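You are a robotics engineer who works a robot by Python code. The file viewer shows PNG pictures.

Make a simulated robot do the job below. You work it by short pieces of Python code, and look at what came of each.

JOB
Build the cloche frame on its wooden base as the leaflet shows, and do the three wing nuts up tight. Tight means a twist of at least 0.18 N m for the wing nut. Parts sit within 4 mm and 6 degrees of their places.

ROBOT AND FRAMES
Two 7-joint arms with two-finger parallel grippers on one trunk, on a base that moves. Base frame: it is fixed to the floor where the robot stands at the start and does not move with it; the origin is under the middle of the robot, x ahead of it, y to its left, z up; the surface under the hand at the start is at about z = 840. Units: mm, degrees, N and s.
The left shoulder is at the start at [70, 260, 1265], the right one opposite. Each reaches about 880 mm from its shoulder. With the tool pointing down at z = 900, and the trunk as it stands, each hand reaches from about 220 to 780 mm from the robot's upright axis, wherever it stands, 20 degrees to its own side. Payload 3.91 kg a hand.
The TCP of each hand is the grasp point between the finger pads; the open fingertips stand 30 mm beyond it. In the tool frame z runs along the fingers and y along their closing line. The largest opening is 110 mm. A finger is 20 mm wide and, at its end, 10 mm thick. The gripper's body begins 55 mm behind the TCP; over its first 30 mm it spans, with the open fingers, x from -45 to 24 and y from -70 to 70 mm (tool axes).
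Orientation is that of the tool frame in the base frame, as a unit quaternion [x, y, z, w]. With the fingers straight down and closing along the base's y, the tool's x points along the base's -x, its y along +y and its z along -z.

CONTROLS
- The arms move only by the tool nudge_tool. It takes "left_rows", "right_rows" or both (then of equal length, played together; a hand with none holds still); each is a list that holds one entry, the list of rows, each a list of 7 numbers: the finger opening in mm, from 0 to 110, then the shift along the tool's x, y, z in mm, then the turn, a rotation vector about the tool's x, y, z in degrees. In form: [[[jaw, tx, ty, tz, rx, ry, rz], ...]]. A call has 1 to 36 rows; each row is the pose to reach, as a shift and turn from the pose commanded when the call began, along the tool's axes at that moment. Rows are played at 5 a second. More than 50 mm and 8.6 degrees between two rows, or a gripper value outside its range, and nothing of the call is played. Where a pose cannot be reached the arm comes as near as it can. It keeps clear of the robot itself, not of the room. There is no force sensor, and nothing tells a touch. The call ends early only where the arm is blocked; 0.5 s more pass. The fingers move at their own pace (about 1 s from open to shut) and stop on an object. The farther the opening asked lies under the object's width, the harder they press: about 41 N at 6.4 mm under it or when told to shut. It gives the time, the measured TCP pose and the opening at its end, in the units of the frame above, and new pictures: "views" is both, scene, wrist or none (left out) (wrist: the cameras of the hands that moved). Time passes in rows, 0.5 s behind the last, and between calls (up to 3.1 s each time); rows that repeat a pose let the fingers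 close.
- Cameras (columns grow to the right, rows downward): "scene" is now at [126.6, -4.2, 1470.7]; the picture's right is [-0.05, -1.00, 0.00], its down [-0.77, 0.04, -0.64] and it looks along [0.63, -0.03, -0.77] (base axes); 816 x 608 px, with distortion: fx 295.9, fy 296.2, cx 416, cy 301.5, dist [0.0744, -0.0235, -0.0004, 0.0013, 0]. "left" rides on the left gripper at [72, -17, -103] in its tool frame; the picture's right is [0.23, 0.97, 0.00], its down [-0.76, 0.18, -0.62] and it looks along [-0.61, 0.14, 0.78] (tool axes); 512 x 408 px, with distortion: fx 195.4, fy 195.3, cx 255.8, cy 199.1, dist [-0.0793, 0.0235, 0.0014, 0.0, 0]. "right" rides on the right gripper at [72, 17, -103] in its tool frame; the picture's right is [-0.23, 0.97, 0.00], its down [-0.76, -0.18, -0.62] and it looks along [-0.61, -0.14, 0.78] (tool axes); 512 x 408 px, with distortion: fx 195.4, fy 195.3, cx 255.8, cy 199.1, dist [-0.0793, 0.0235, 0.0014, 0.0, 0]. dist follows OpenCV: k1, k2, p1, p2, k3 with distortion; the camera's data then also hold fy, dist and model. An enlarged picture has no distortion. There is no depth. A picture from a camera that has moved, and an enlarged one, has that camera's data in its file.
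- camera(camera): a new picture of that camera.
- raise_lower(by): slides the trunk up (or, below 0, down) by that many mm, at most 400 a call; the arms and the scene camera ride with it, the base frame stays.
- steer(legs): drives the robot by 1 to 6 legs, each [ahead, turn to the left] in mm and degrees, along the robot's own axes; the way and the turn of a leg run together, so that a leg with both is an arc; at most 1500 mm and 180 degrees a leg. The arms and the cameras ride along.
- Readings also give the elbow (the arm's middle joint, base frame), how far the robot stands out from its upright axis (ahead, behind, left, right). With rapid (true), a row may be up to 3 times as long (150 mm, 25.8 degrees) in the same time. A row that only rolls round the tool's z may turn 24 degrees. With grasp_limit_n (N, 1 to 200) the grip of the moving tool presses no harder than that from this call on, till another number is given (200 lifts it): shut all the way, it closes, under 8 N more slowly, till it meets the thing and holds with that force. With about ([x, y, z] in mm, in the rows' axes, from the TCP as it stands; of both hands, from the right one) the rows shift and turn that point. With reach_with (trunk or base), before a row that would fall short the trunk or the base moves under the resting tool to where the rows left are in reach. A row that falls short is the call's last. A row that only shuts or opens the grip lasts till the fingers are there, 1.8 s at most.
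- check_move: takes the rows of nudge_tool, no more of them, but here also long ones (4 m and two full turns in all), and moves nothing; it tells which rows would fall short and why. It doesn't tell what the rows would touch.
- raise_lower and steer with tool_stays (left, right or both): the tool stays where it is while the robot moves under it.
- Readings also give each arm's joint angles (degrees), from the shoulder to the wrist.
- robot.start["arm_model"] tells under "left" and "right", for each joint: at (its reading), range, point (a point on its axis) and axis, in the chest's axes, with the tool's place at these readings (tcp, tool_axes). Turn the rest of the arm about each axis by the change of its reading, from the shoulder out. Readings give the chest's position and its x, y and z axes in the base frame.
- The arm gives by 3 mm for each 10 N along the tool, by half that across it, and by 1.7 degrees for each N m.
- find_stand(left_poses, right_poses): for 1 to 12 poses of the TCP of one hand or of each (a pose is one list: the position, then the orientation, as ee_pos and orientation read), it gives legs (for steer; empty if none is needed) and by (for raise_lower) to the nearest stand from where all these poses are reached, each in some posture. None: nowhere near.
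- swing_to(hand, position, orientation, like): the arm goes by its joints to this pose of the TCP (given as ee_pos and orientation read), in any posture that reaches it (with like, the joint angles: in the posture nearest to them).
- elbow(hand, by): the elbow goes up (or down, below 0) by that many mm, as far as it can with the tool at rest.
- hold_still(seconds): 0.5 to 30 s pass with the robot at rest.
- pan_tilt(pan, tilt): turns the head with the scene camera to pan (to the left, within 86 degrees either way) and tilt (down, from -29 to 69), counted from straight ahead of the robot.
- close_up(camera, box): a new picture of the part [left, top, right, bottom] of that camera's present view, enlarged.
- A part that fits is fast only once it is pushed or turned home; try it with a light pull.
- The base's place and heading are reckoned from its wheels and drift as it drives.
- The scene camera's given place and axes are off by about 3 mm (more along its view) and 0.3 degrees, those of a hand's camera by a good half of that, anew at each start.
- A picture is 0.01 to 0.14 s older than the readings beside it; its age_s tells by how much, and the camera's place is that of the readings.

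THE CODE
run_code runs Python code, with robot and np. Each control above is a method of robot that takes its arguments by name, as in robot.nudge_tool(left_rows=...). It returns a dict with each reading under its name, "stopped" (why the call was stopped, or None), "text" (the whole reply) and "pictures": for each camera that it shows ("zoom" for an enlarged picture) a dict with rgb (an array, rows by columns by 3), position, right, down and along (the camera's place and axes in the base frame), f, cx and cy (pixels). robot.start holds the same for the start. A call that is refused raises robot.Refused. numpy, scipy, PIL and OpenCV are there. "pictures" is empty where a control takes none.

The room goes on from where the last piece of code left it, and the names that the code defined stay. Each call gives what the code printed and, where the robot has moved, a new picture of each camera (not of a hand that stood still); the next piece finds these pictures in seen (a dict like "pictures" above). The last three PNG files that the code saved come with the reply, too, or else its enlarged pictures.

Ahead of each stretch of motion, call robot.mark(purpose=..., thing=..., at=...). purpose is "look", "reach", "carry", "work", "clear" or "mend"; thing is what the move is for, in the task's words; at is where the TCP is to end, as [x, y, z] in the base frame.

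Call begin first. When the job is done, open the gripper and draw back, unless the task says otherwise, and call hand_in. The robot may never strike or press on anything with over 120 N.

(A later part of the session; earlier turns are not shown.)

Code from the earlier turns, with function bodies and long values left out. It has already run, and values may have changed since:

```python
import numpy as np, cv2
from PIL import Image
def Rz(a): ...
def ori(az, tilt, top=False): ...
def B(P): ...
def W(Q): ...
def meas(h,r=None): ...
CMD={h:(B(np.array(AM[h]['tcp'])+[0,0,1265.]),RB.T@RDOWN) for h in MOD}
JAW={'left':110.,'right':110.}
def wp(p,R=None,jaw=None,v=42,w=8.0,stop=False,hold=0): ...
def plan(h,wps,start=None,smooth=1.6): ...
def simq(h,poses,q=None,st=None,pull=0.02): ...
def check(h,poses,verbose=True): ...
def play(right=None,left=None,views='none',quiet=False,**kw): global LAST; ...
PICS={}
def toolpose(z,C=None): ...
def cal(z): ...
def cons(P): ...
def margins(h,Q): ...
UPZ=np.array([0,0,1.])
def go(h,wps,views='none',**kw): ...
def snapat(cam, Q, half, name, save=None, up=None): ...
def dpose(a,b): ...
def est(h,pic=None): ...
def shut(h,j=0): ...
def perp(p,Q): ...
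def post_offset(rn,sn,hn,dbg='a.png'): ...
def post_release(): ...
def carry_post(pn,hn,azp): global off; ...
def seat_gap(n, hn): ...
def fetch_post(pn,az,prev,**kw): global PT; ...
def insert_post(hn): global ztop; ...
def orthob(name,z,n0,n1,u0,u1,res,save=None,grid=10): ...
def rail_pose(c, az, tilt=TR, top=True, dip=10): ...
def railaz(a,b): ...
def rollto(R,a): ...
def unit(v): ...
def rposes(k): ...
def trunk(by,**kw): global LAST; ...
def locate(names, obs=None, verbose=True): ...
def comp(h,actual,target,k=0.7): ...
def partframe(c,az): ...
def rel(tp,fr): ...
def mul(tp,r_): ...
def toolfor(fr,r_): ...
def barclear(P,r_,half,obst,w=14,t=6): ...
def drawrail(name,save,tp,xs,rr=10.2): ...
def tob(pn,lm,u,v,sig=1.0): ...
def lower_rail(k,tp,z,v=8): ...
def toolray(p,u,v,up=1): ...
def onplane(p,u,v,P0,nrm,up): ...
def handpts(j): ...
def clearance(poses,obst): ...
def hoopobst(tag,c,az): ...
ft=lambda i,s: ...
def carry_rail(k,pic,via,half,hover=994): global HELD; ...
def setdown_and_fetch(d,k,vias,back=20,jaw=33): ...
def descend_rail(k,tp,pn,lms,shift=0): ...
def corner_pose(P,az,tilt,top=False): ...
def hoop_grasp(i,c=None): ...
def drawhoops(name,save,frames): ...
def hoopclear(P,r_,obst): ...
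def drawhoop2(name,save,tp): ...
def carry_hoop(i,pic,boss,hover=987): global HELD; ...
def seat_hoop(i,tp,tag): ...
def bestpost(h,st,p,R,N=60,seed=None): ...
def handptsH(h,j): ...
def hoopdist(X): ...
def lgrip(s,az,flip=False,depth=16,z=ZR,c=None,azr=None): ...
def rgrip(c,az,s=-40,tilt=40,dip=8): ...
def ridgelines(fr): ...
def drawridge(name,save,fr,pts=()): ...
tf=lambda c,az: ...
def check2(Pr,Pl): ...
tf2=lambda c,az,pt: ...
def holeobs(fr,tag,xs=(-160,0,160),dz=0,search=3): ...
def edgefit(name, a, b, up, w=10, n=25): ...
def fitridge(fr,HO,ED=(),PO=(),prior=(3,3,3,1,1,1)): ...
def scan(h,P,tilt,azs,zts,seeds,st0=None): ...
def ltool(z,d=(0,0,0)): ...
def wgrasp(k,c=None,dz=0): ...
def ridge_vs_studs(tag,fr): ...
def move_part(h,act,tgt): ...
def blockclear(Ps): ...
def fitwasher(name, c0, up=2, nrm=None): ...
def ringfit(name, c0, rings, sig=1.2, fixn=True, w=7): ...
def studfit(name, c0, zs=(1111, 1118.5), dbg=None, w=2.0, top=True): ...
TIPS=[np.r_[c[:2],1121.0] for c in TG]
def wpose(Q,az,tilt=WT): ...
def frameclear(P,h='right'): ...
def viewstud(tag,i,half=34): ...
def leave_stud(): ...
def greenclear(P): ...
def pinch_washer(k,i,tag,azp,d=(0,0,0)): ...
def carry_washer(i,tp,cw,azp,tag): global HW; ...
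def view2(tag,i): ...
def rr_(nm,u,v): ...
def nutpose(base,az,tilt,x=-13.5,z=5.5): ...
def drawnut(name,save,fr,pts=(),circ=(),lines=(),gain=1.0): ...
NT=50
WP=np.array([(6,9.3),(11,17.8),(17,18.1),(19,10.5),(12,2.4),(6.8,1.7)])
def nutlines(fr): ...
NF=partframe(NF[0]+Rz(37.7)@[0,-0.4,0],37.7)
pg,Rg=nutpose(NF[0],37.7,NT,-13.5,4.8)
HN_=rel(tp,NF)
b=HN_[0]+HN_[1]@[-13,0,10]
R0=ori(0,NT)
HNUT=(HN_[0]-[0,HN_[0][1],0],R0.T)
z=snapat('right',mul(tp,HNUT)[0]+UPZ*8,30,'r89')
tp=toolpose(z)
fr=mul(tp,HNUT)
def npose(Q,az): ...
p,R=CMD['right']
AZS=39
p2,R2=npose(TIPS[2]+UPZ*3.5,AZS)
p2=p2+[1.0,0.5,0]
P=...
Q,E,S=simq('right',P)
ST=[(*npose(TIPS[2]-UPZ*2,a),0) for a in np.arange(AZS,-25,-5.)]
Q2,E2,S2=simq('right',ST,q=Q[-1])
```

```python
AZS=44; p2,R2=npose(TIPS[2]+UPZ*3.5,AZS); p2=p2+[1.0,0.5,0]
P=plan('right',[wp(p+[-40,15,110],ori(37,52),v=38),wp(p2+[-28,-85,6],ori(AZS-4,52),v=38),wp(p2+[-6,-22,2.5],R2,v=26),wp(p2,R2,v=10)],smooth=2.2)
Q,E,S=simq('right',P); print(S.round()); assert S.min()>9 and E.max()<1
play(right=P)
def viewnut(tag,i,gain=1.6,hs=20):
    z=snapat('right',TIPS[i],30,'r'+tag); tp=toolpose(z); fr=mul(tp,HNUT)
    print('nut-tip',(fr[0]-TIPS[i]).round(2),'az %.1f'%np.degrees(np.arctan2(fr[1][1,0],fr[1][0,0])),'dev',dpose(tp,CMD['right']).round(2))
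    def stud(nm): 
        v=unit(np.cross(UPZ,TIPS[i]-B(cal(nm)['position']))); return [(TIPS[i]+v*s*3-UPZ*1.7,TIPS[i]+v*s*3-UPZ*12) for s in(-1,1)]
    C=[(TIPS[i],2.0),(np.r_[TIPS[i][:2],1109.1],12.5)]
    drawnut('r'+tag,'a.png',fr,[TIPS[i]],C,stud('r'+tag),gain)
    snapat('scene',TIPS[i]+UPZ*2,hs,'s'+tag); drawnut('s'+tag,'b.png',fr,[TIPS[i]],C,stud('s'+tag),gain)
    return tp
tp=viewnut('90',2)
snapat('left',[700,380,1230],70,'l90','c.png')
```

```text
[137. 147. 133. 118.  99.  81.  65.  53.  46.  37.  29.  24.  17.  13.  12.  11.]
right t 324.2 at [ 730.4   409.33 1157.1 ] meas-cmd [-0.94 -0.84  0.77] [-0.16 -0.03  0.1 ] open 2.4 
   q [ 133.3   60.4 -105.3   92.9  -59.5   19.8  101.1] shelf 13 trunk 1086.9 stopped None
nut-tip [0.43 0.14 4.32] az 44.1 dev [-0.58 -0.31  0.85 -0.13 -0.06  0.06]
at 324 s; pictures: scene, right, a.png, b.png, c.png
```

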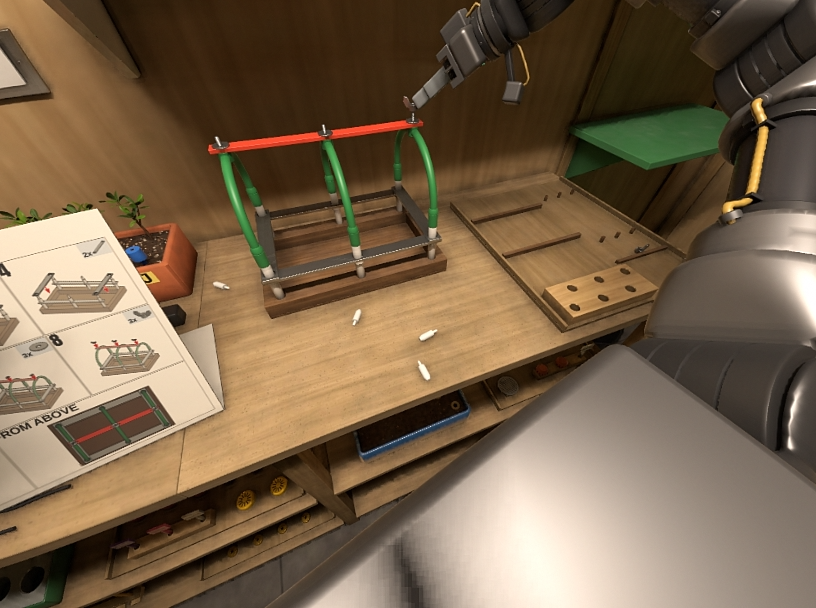

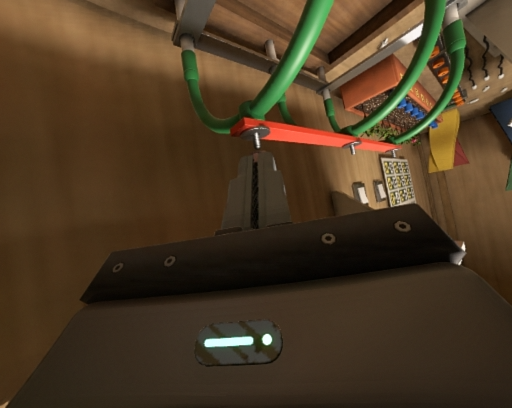

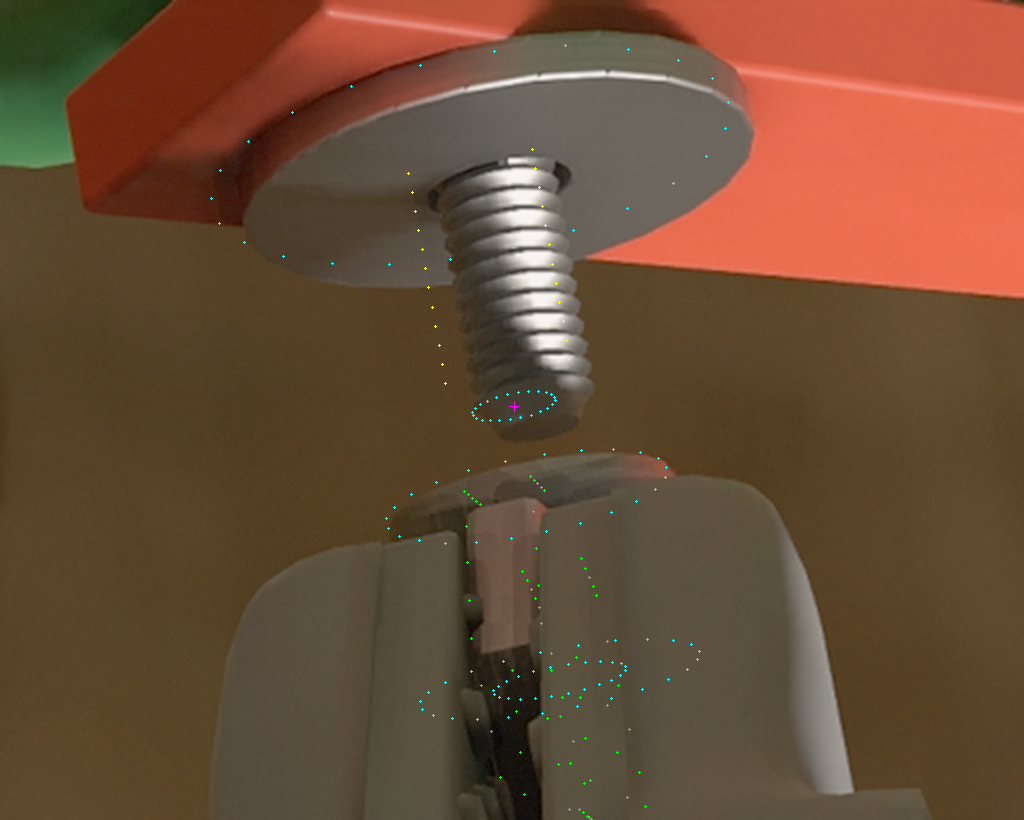

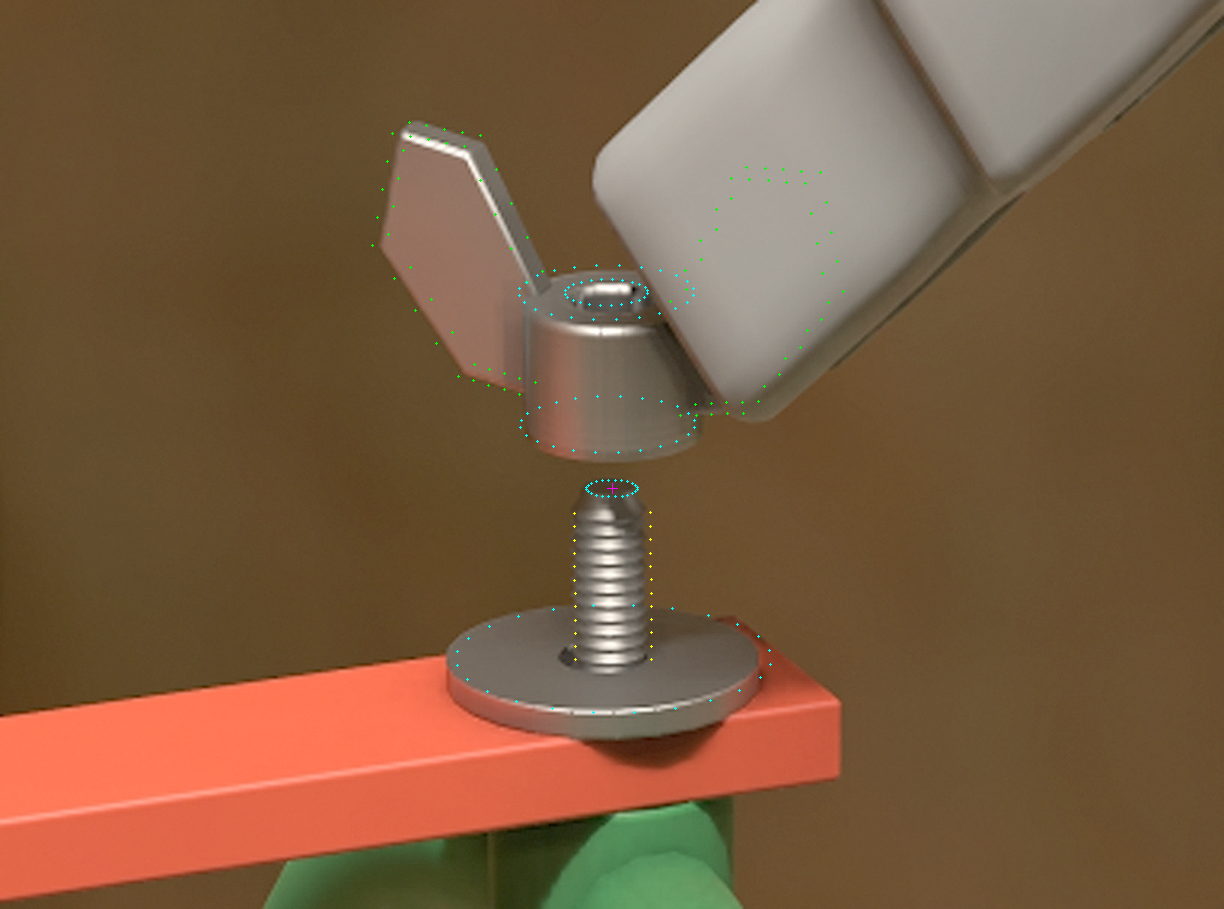

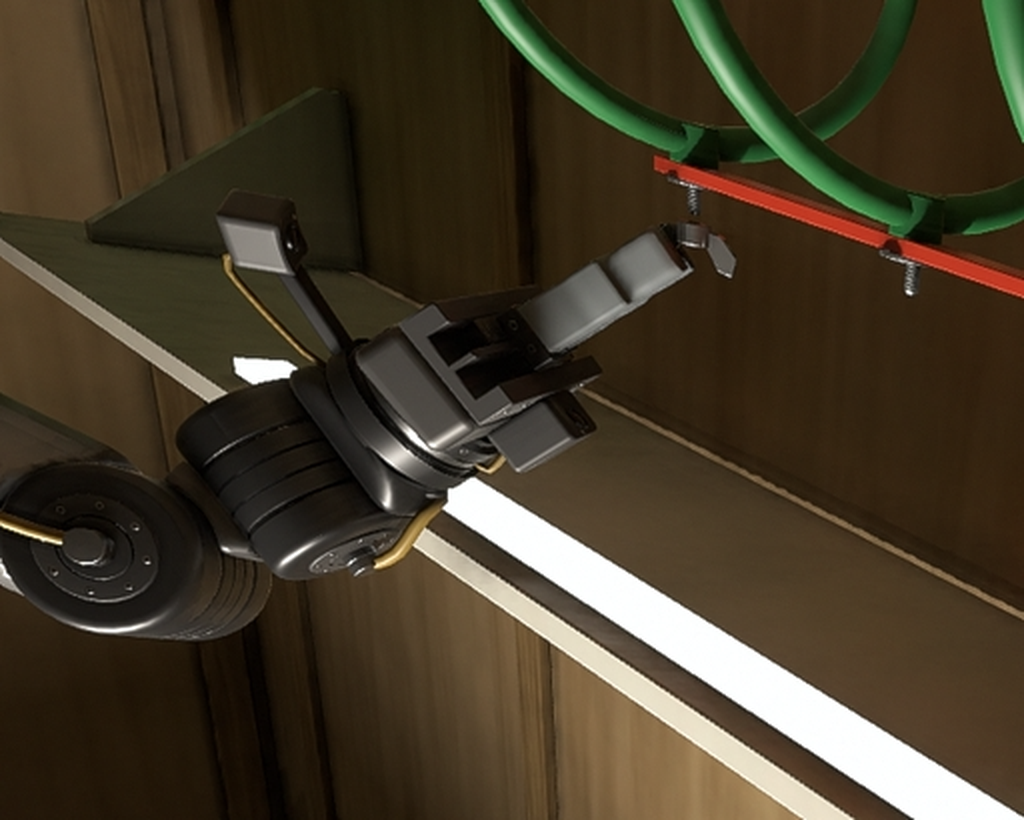

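```python
p,R=CMD['right']; d=np.array([-0.9,0.6,0])
robot.mark(purpose='work',thing='wing nut',at=[float(x) for x in W(p+d-UPZ*6)])
play(right=[(p+d-UPZ*1,R,0),(p+d-UPZ*2.5,R,0),(p+d-UPZ*4,R,0),(p+d-UPZ*5.3,R,0),(p+d-UPZ*6.3,R,0)])
tp=viewnut('91',2)
```

```text
right t 325.7 at [ 729.51  411.34 1151.2 ] meas-cmd [-0.94  0.57  1.17] [-0.16 -0.03  0.1 ] open 2.4 
   q [ 132.7   60.9 -105.2   94.   -59.    19.1  101.4] shelf 15 trunk 1086.9 stopped None
nut-tip [-0.52  1.13 -1.88] az 44.1 dev [-0.6   0.08  0.96 -0.15 -0.03  0.08]
at 326 s; pictures: scene, right, a.png, b.png
```

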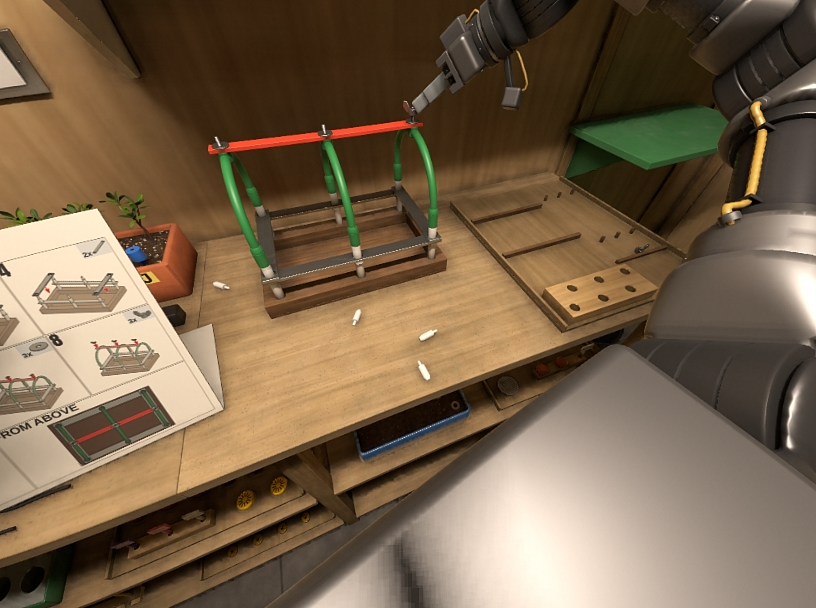

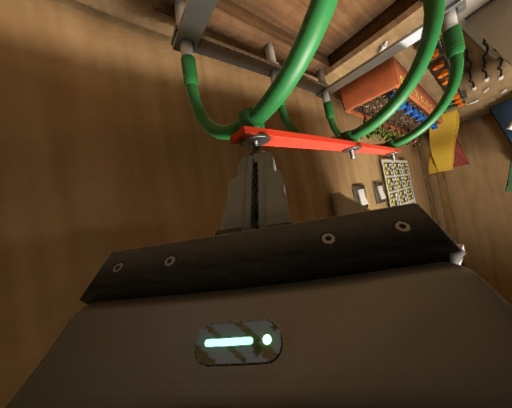

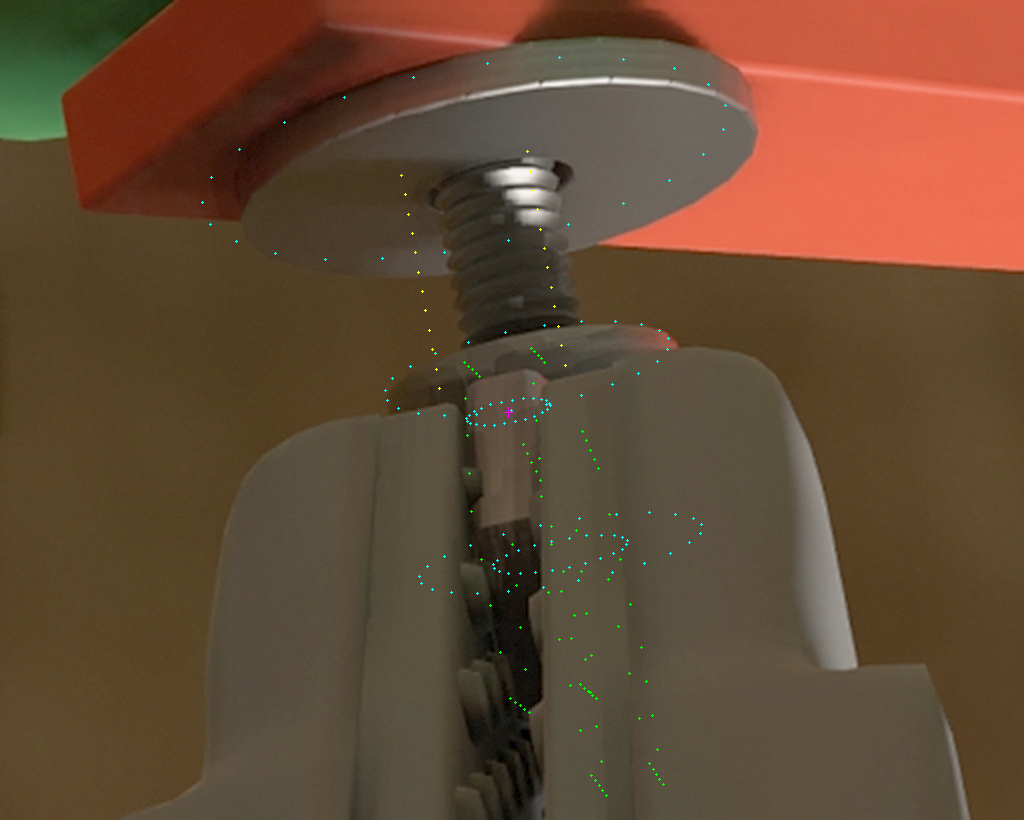

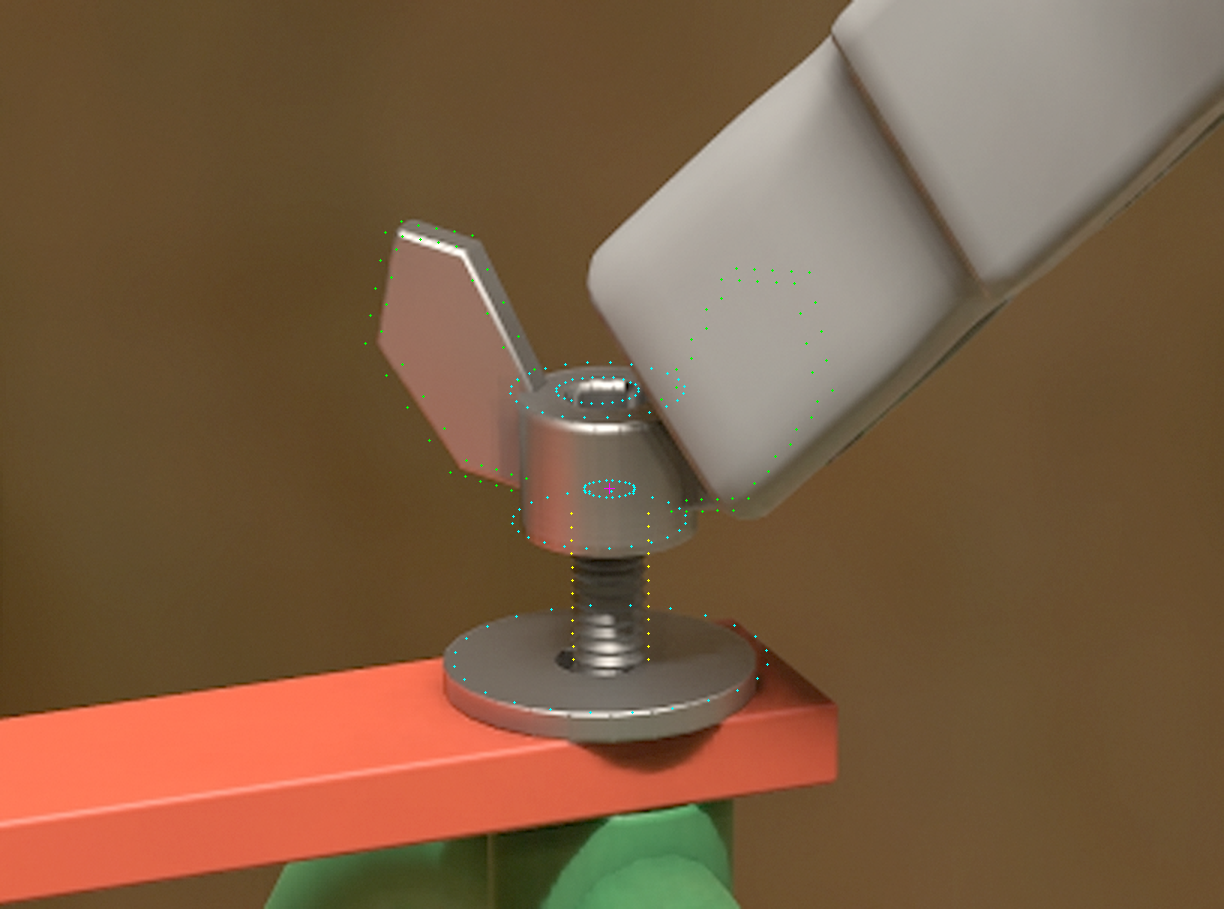

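```python
p,R=CMD['right']
play(right=[(p-UPZ*1.3,R,0),(p-UPZ*2.6,R,0)])
tp=viewnut('92',2)
```

```text
right t 326.3 at [ 729.59  410.3  1148.5 ] meas-cmd [-0.85 -0.47  1.07] [-0.16 -0.03  0.1 ] open 2.4 
   q [ 132.4   61.1 -105.1   94.4  -58.8   18.8  101.5] shelf 16 trunk 1086.9 stopped None
nut-tip [-1.12  1.07 -4.25] az 44.1 dev [-1.22  0.01  1.18 -0.13 -0.03  0.08]
at 326 s; pictures: scene, a.png, b.png
```

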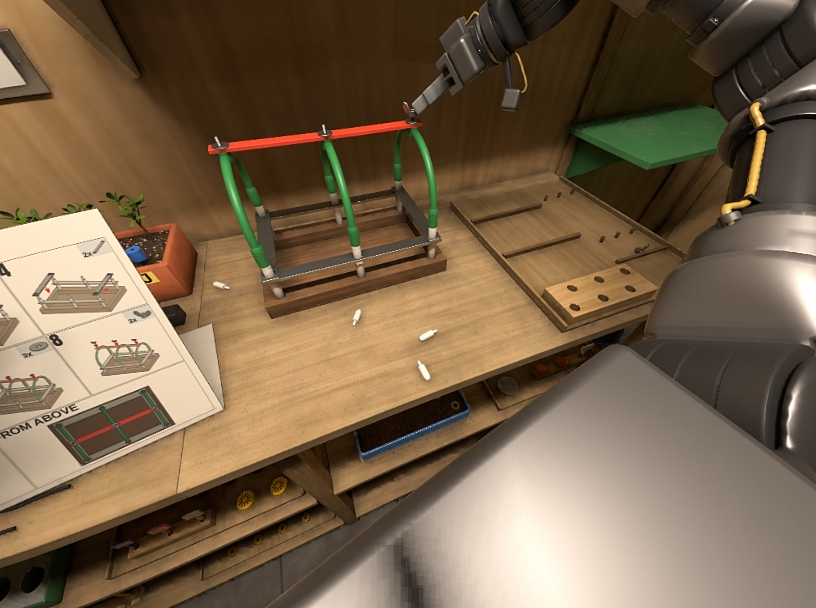

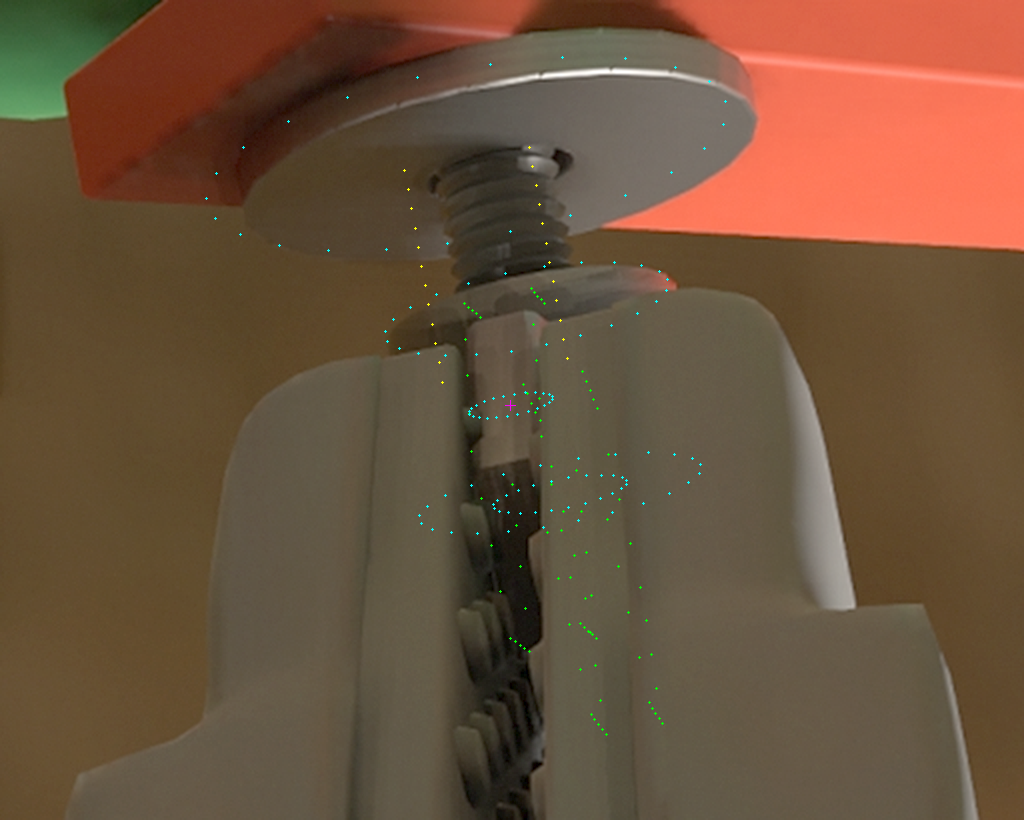

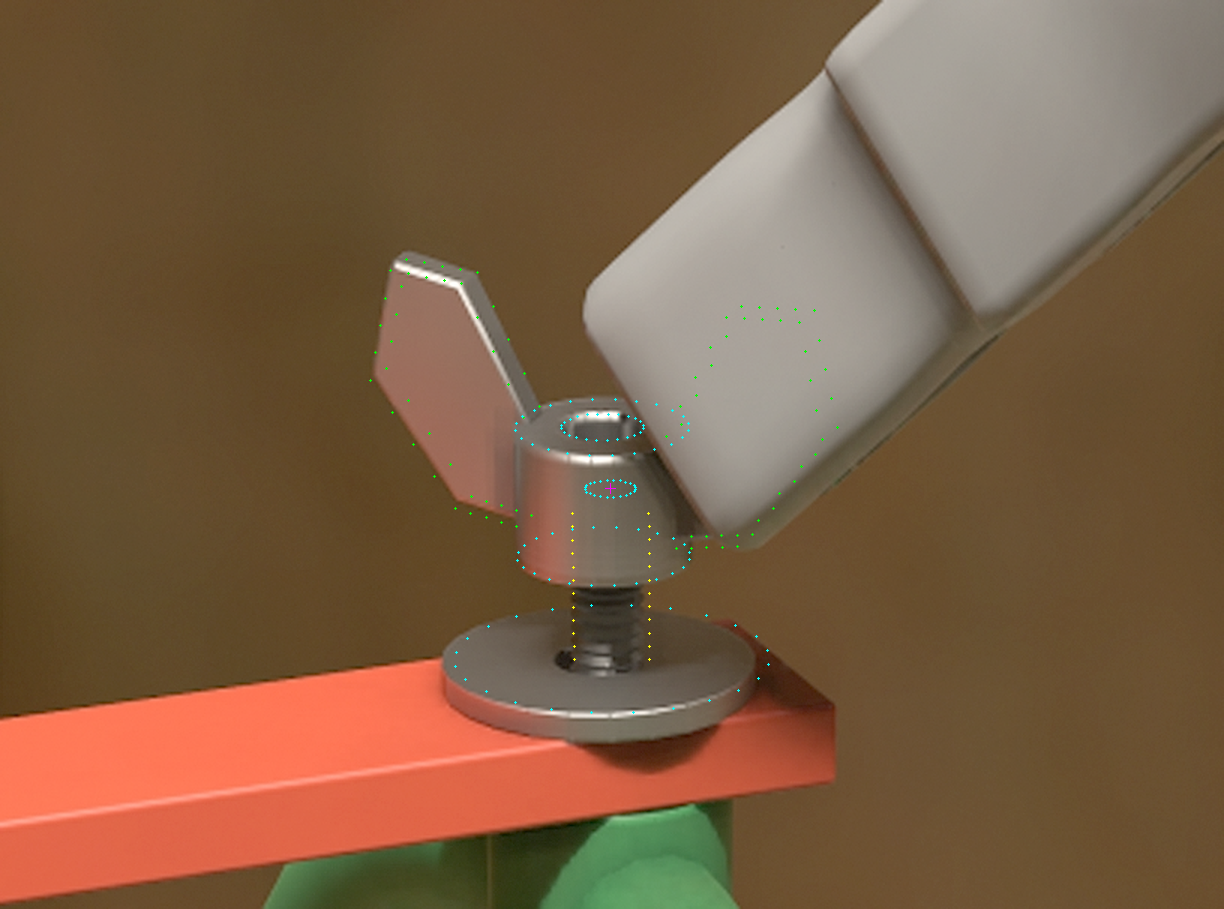

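```python
for k_ in range(3):
    p,R=CMD['right']
    play(right=[(p-UPZ*1.2,R,0),(p-UPZ*2.4,R,0)],quiet=True)
    z=snapat('right',TIPS[2]-UPZ*5,30,'r93'); tp=toolpose(z); d=dpose(tp,CMD['right']); print((mul(tp,HNUT)[0]-TIPS[2]).round(2),d.round(2),dpose(meas('right'),CMD['right']).round(2))
    if d[2]>1.9: break
tp=viewnut('93',2)
```

```text
[-1.52  0.76 -7.09] [-1.59 -0.27  0.77 -0.13  0.03  0.02] [-1.61 -0.44  0.87 -0.12 -0.01  0.  ]
[-1.49  1.08 -7.52] [-1.57  0.04  2.74 -0.13  0.03  0.03] [-1.59 -0.22  2.87 -0.12 -0.01  0.  ]
nut-tip [-1.49  1.08 -7.52] az 44.0 dev [-1.57  0.04  2.74 -0.13  0.03  0.03]
at 328 s; pictures: scene, right, a.png, b.png
```

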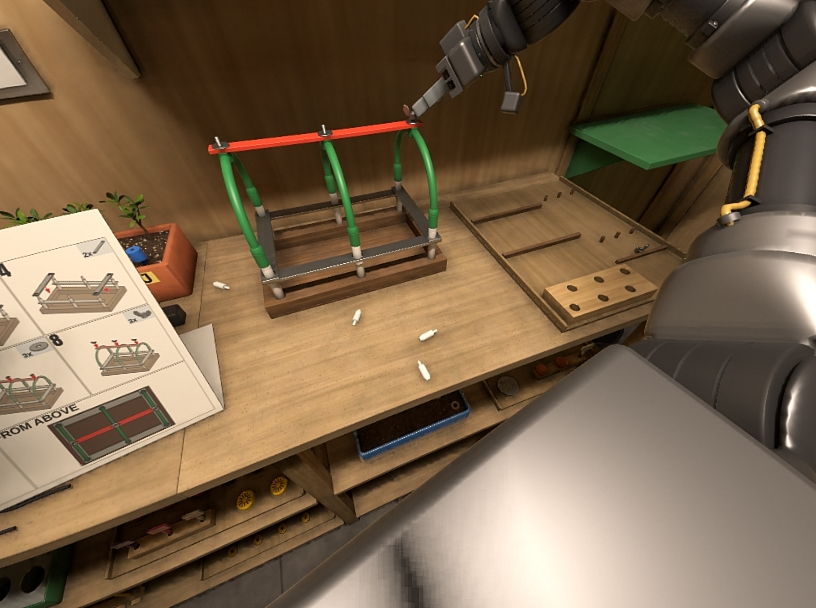

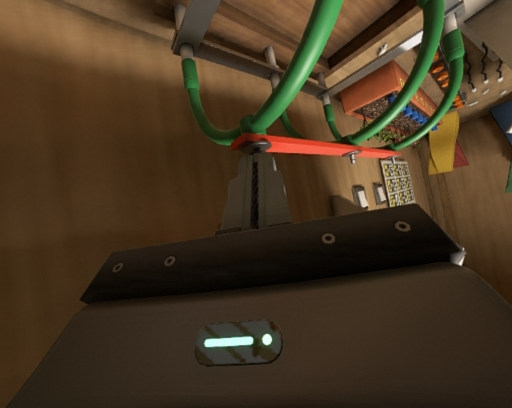

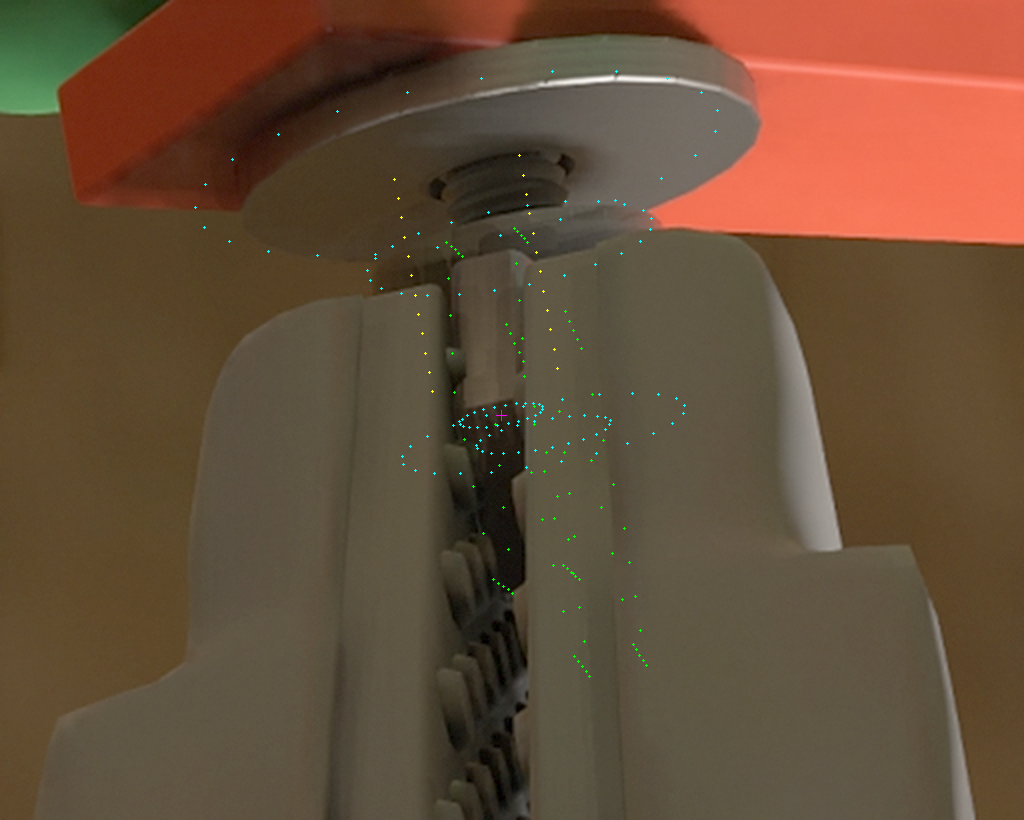

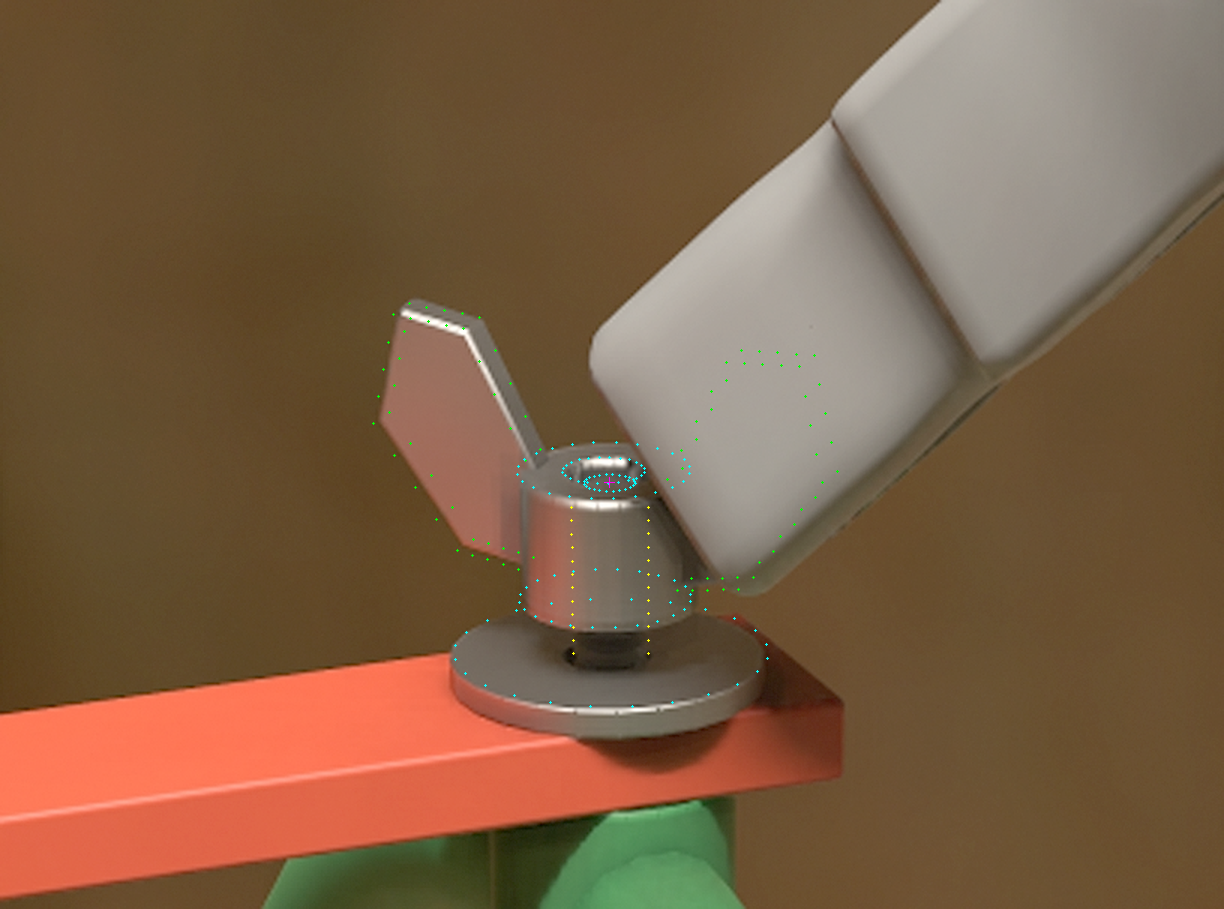

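```python
def stroke(a_total,axis,step=6.0,dz=0,jaw=0,start=None):
    p,R=start or CMD['right']; n=int(np.ceil(abs(a_total)/step))+1; out=[]
    for k in range(1,n+1):
        s=k/n; s=s*0.6+0.4*(3*s*s-2*s**3); A=Rz(a_total*s); out.append((A@(p-axis)+axis+UPZ*dz*s,A@R,jaw))
    return out
ax=mul(CMD['right'],HNUT)[0]
P=stroke(-53,ax,dz=0.2); cm=check('right',P); assert 'every' in cm['text']
robot.mark(purpose='work',thing='wing nut',at=[float(x) for x in W(P[-1][0])])
play(right=P)
tp=viewnut('94',2)
```

```text
right 10 rows | every row is in reach | sim err 0.0 shelf min 24 at 0 q [ 138.   41. -113.  108.  -81.  -13.  170.]
right t 330.3 at [ 720.27  436.29 1144.2 ] meas-cmd [-1.88 -0.8   1.37] [ 0.15 -0.39 -0.  ] open 2.4 
   q [ 142.6   39.5 -119.7  109.   -76.7  -11.2  171.9] shelf 48 trunk 1086.9 stopped None
nut-tip [-1.74  0.22 -7.55] az -9.1 dev [-2.08 -0.91  2.22  0.13 -0.45 -0.08]
at 330 s; pictures: scene, right, a.png, b.png
```

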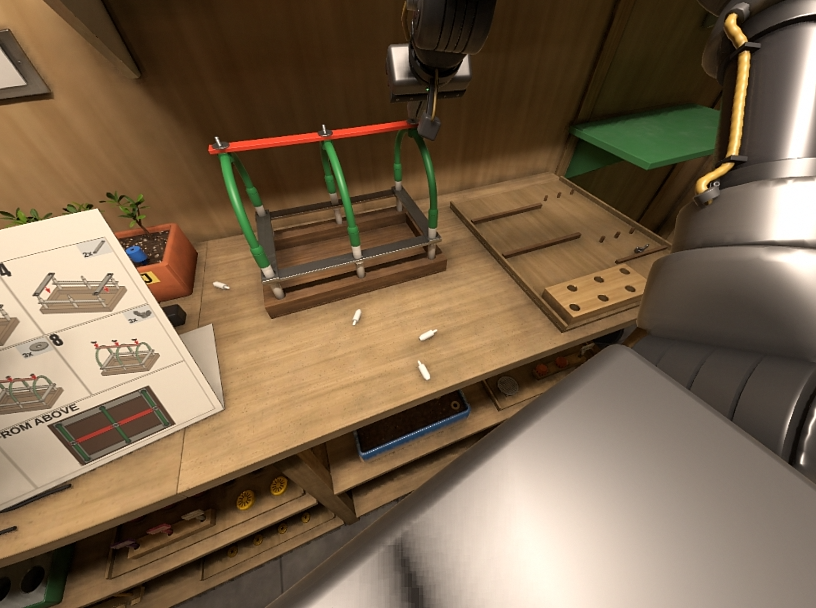

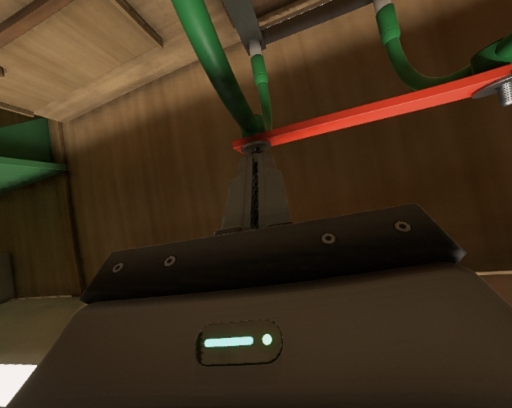

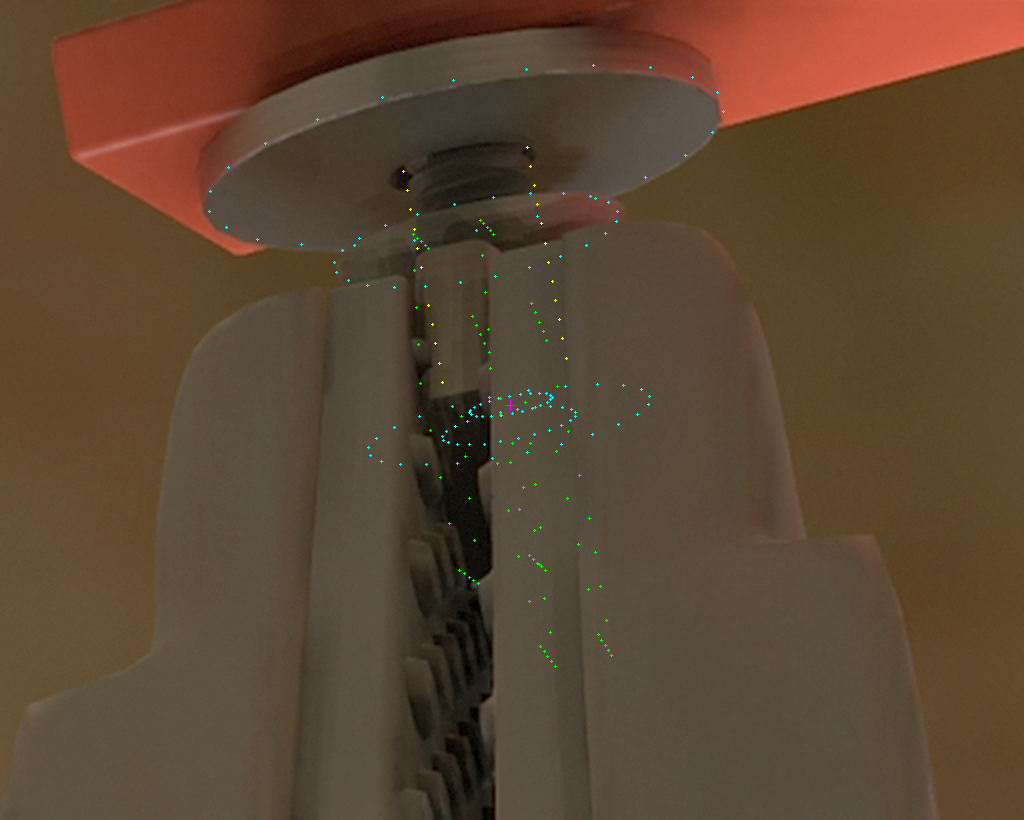

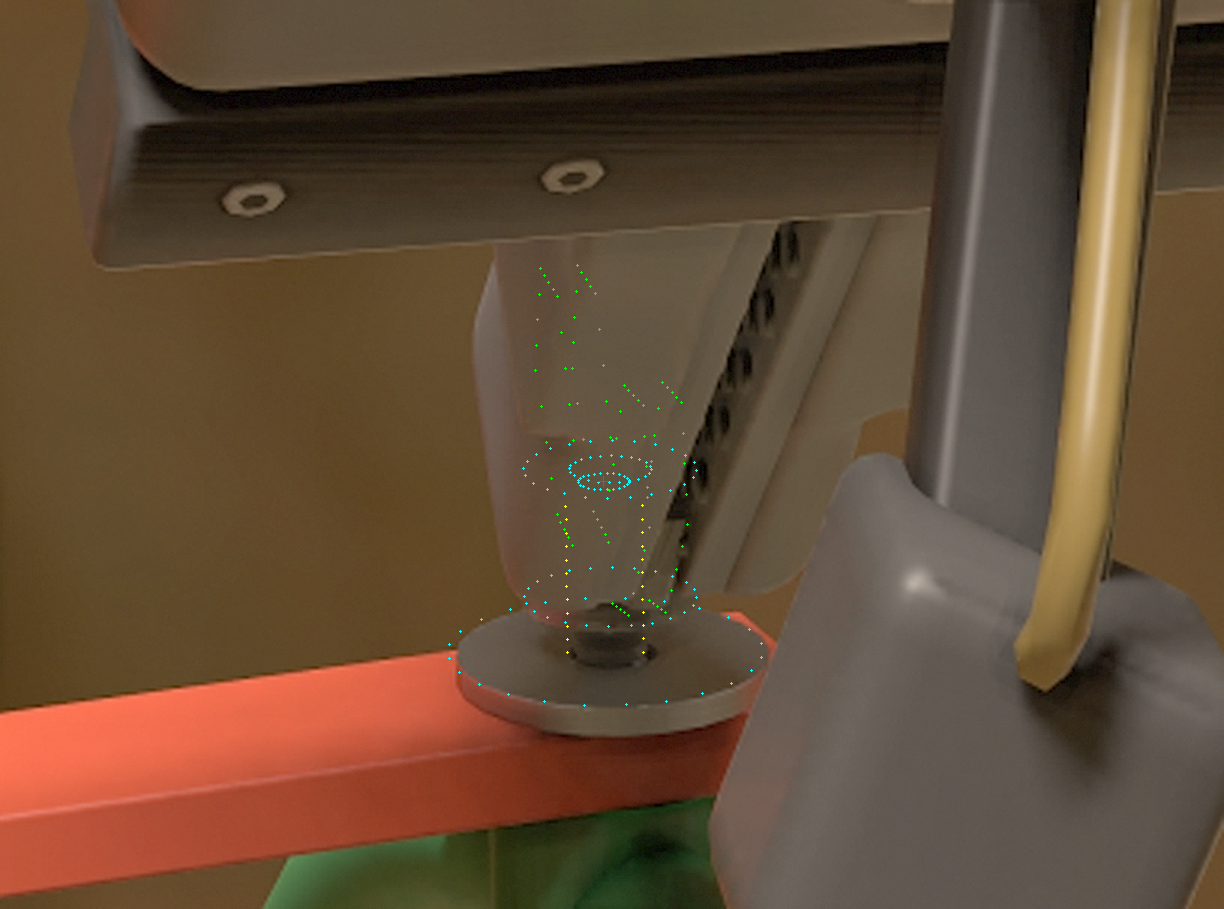

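```python
p,R=CMD['right']
snapat('scene',[648,434,955],16,'s94f',up=1)
play(right=[(p+UPZ*2,R,0),(p+UPZ*4,R,0)])
tp=viewnut('95',2)
snapat('scene',[648,434,955],16,'s95f',up=1)
Image.fromarray(np.hstack([PICS['s94f']['rgb'][:,150:666],PICS['s95f']['rgb'][:,150:666]])).save('c.png')
```

```text
right t 331.9 at [ 721.05  436.49 1147.8 ] meas-cmd [-1.1  -0.6   0.97] [ 0.06 -0.14 -0.15] open 2.4 
   q [ 142.8   39.3 -119.4  108.5  -77.1  -10.4  171.5] shelf 45 trunk 1087.0 stopped None
nut-tip [-1.42  0.53 -4.63] az -9.2 dev [-1.58 -0.51  1.3   0.05 -0.13 -0.16]
at 332 s; pictures: scene, right, a.png, b.png, c.png
```

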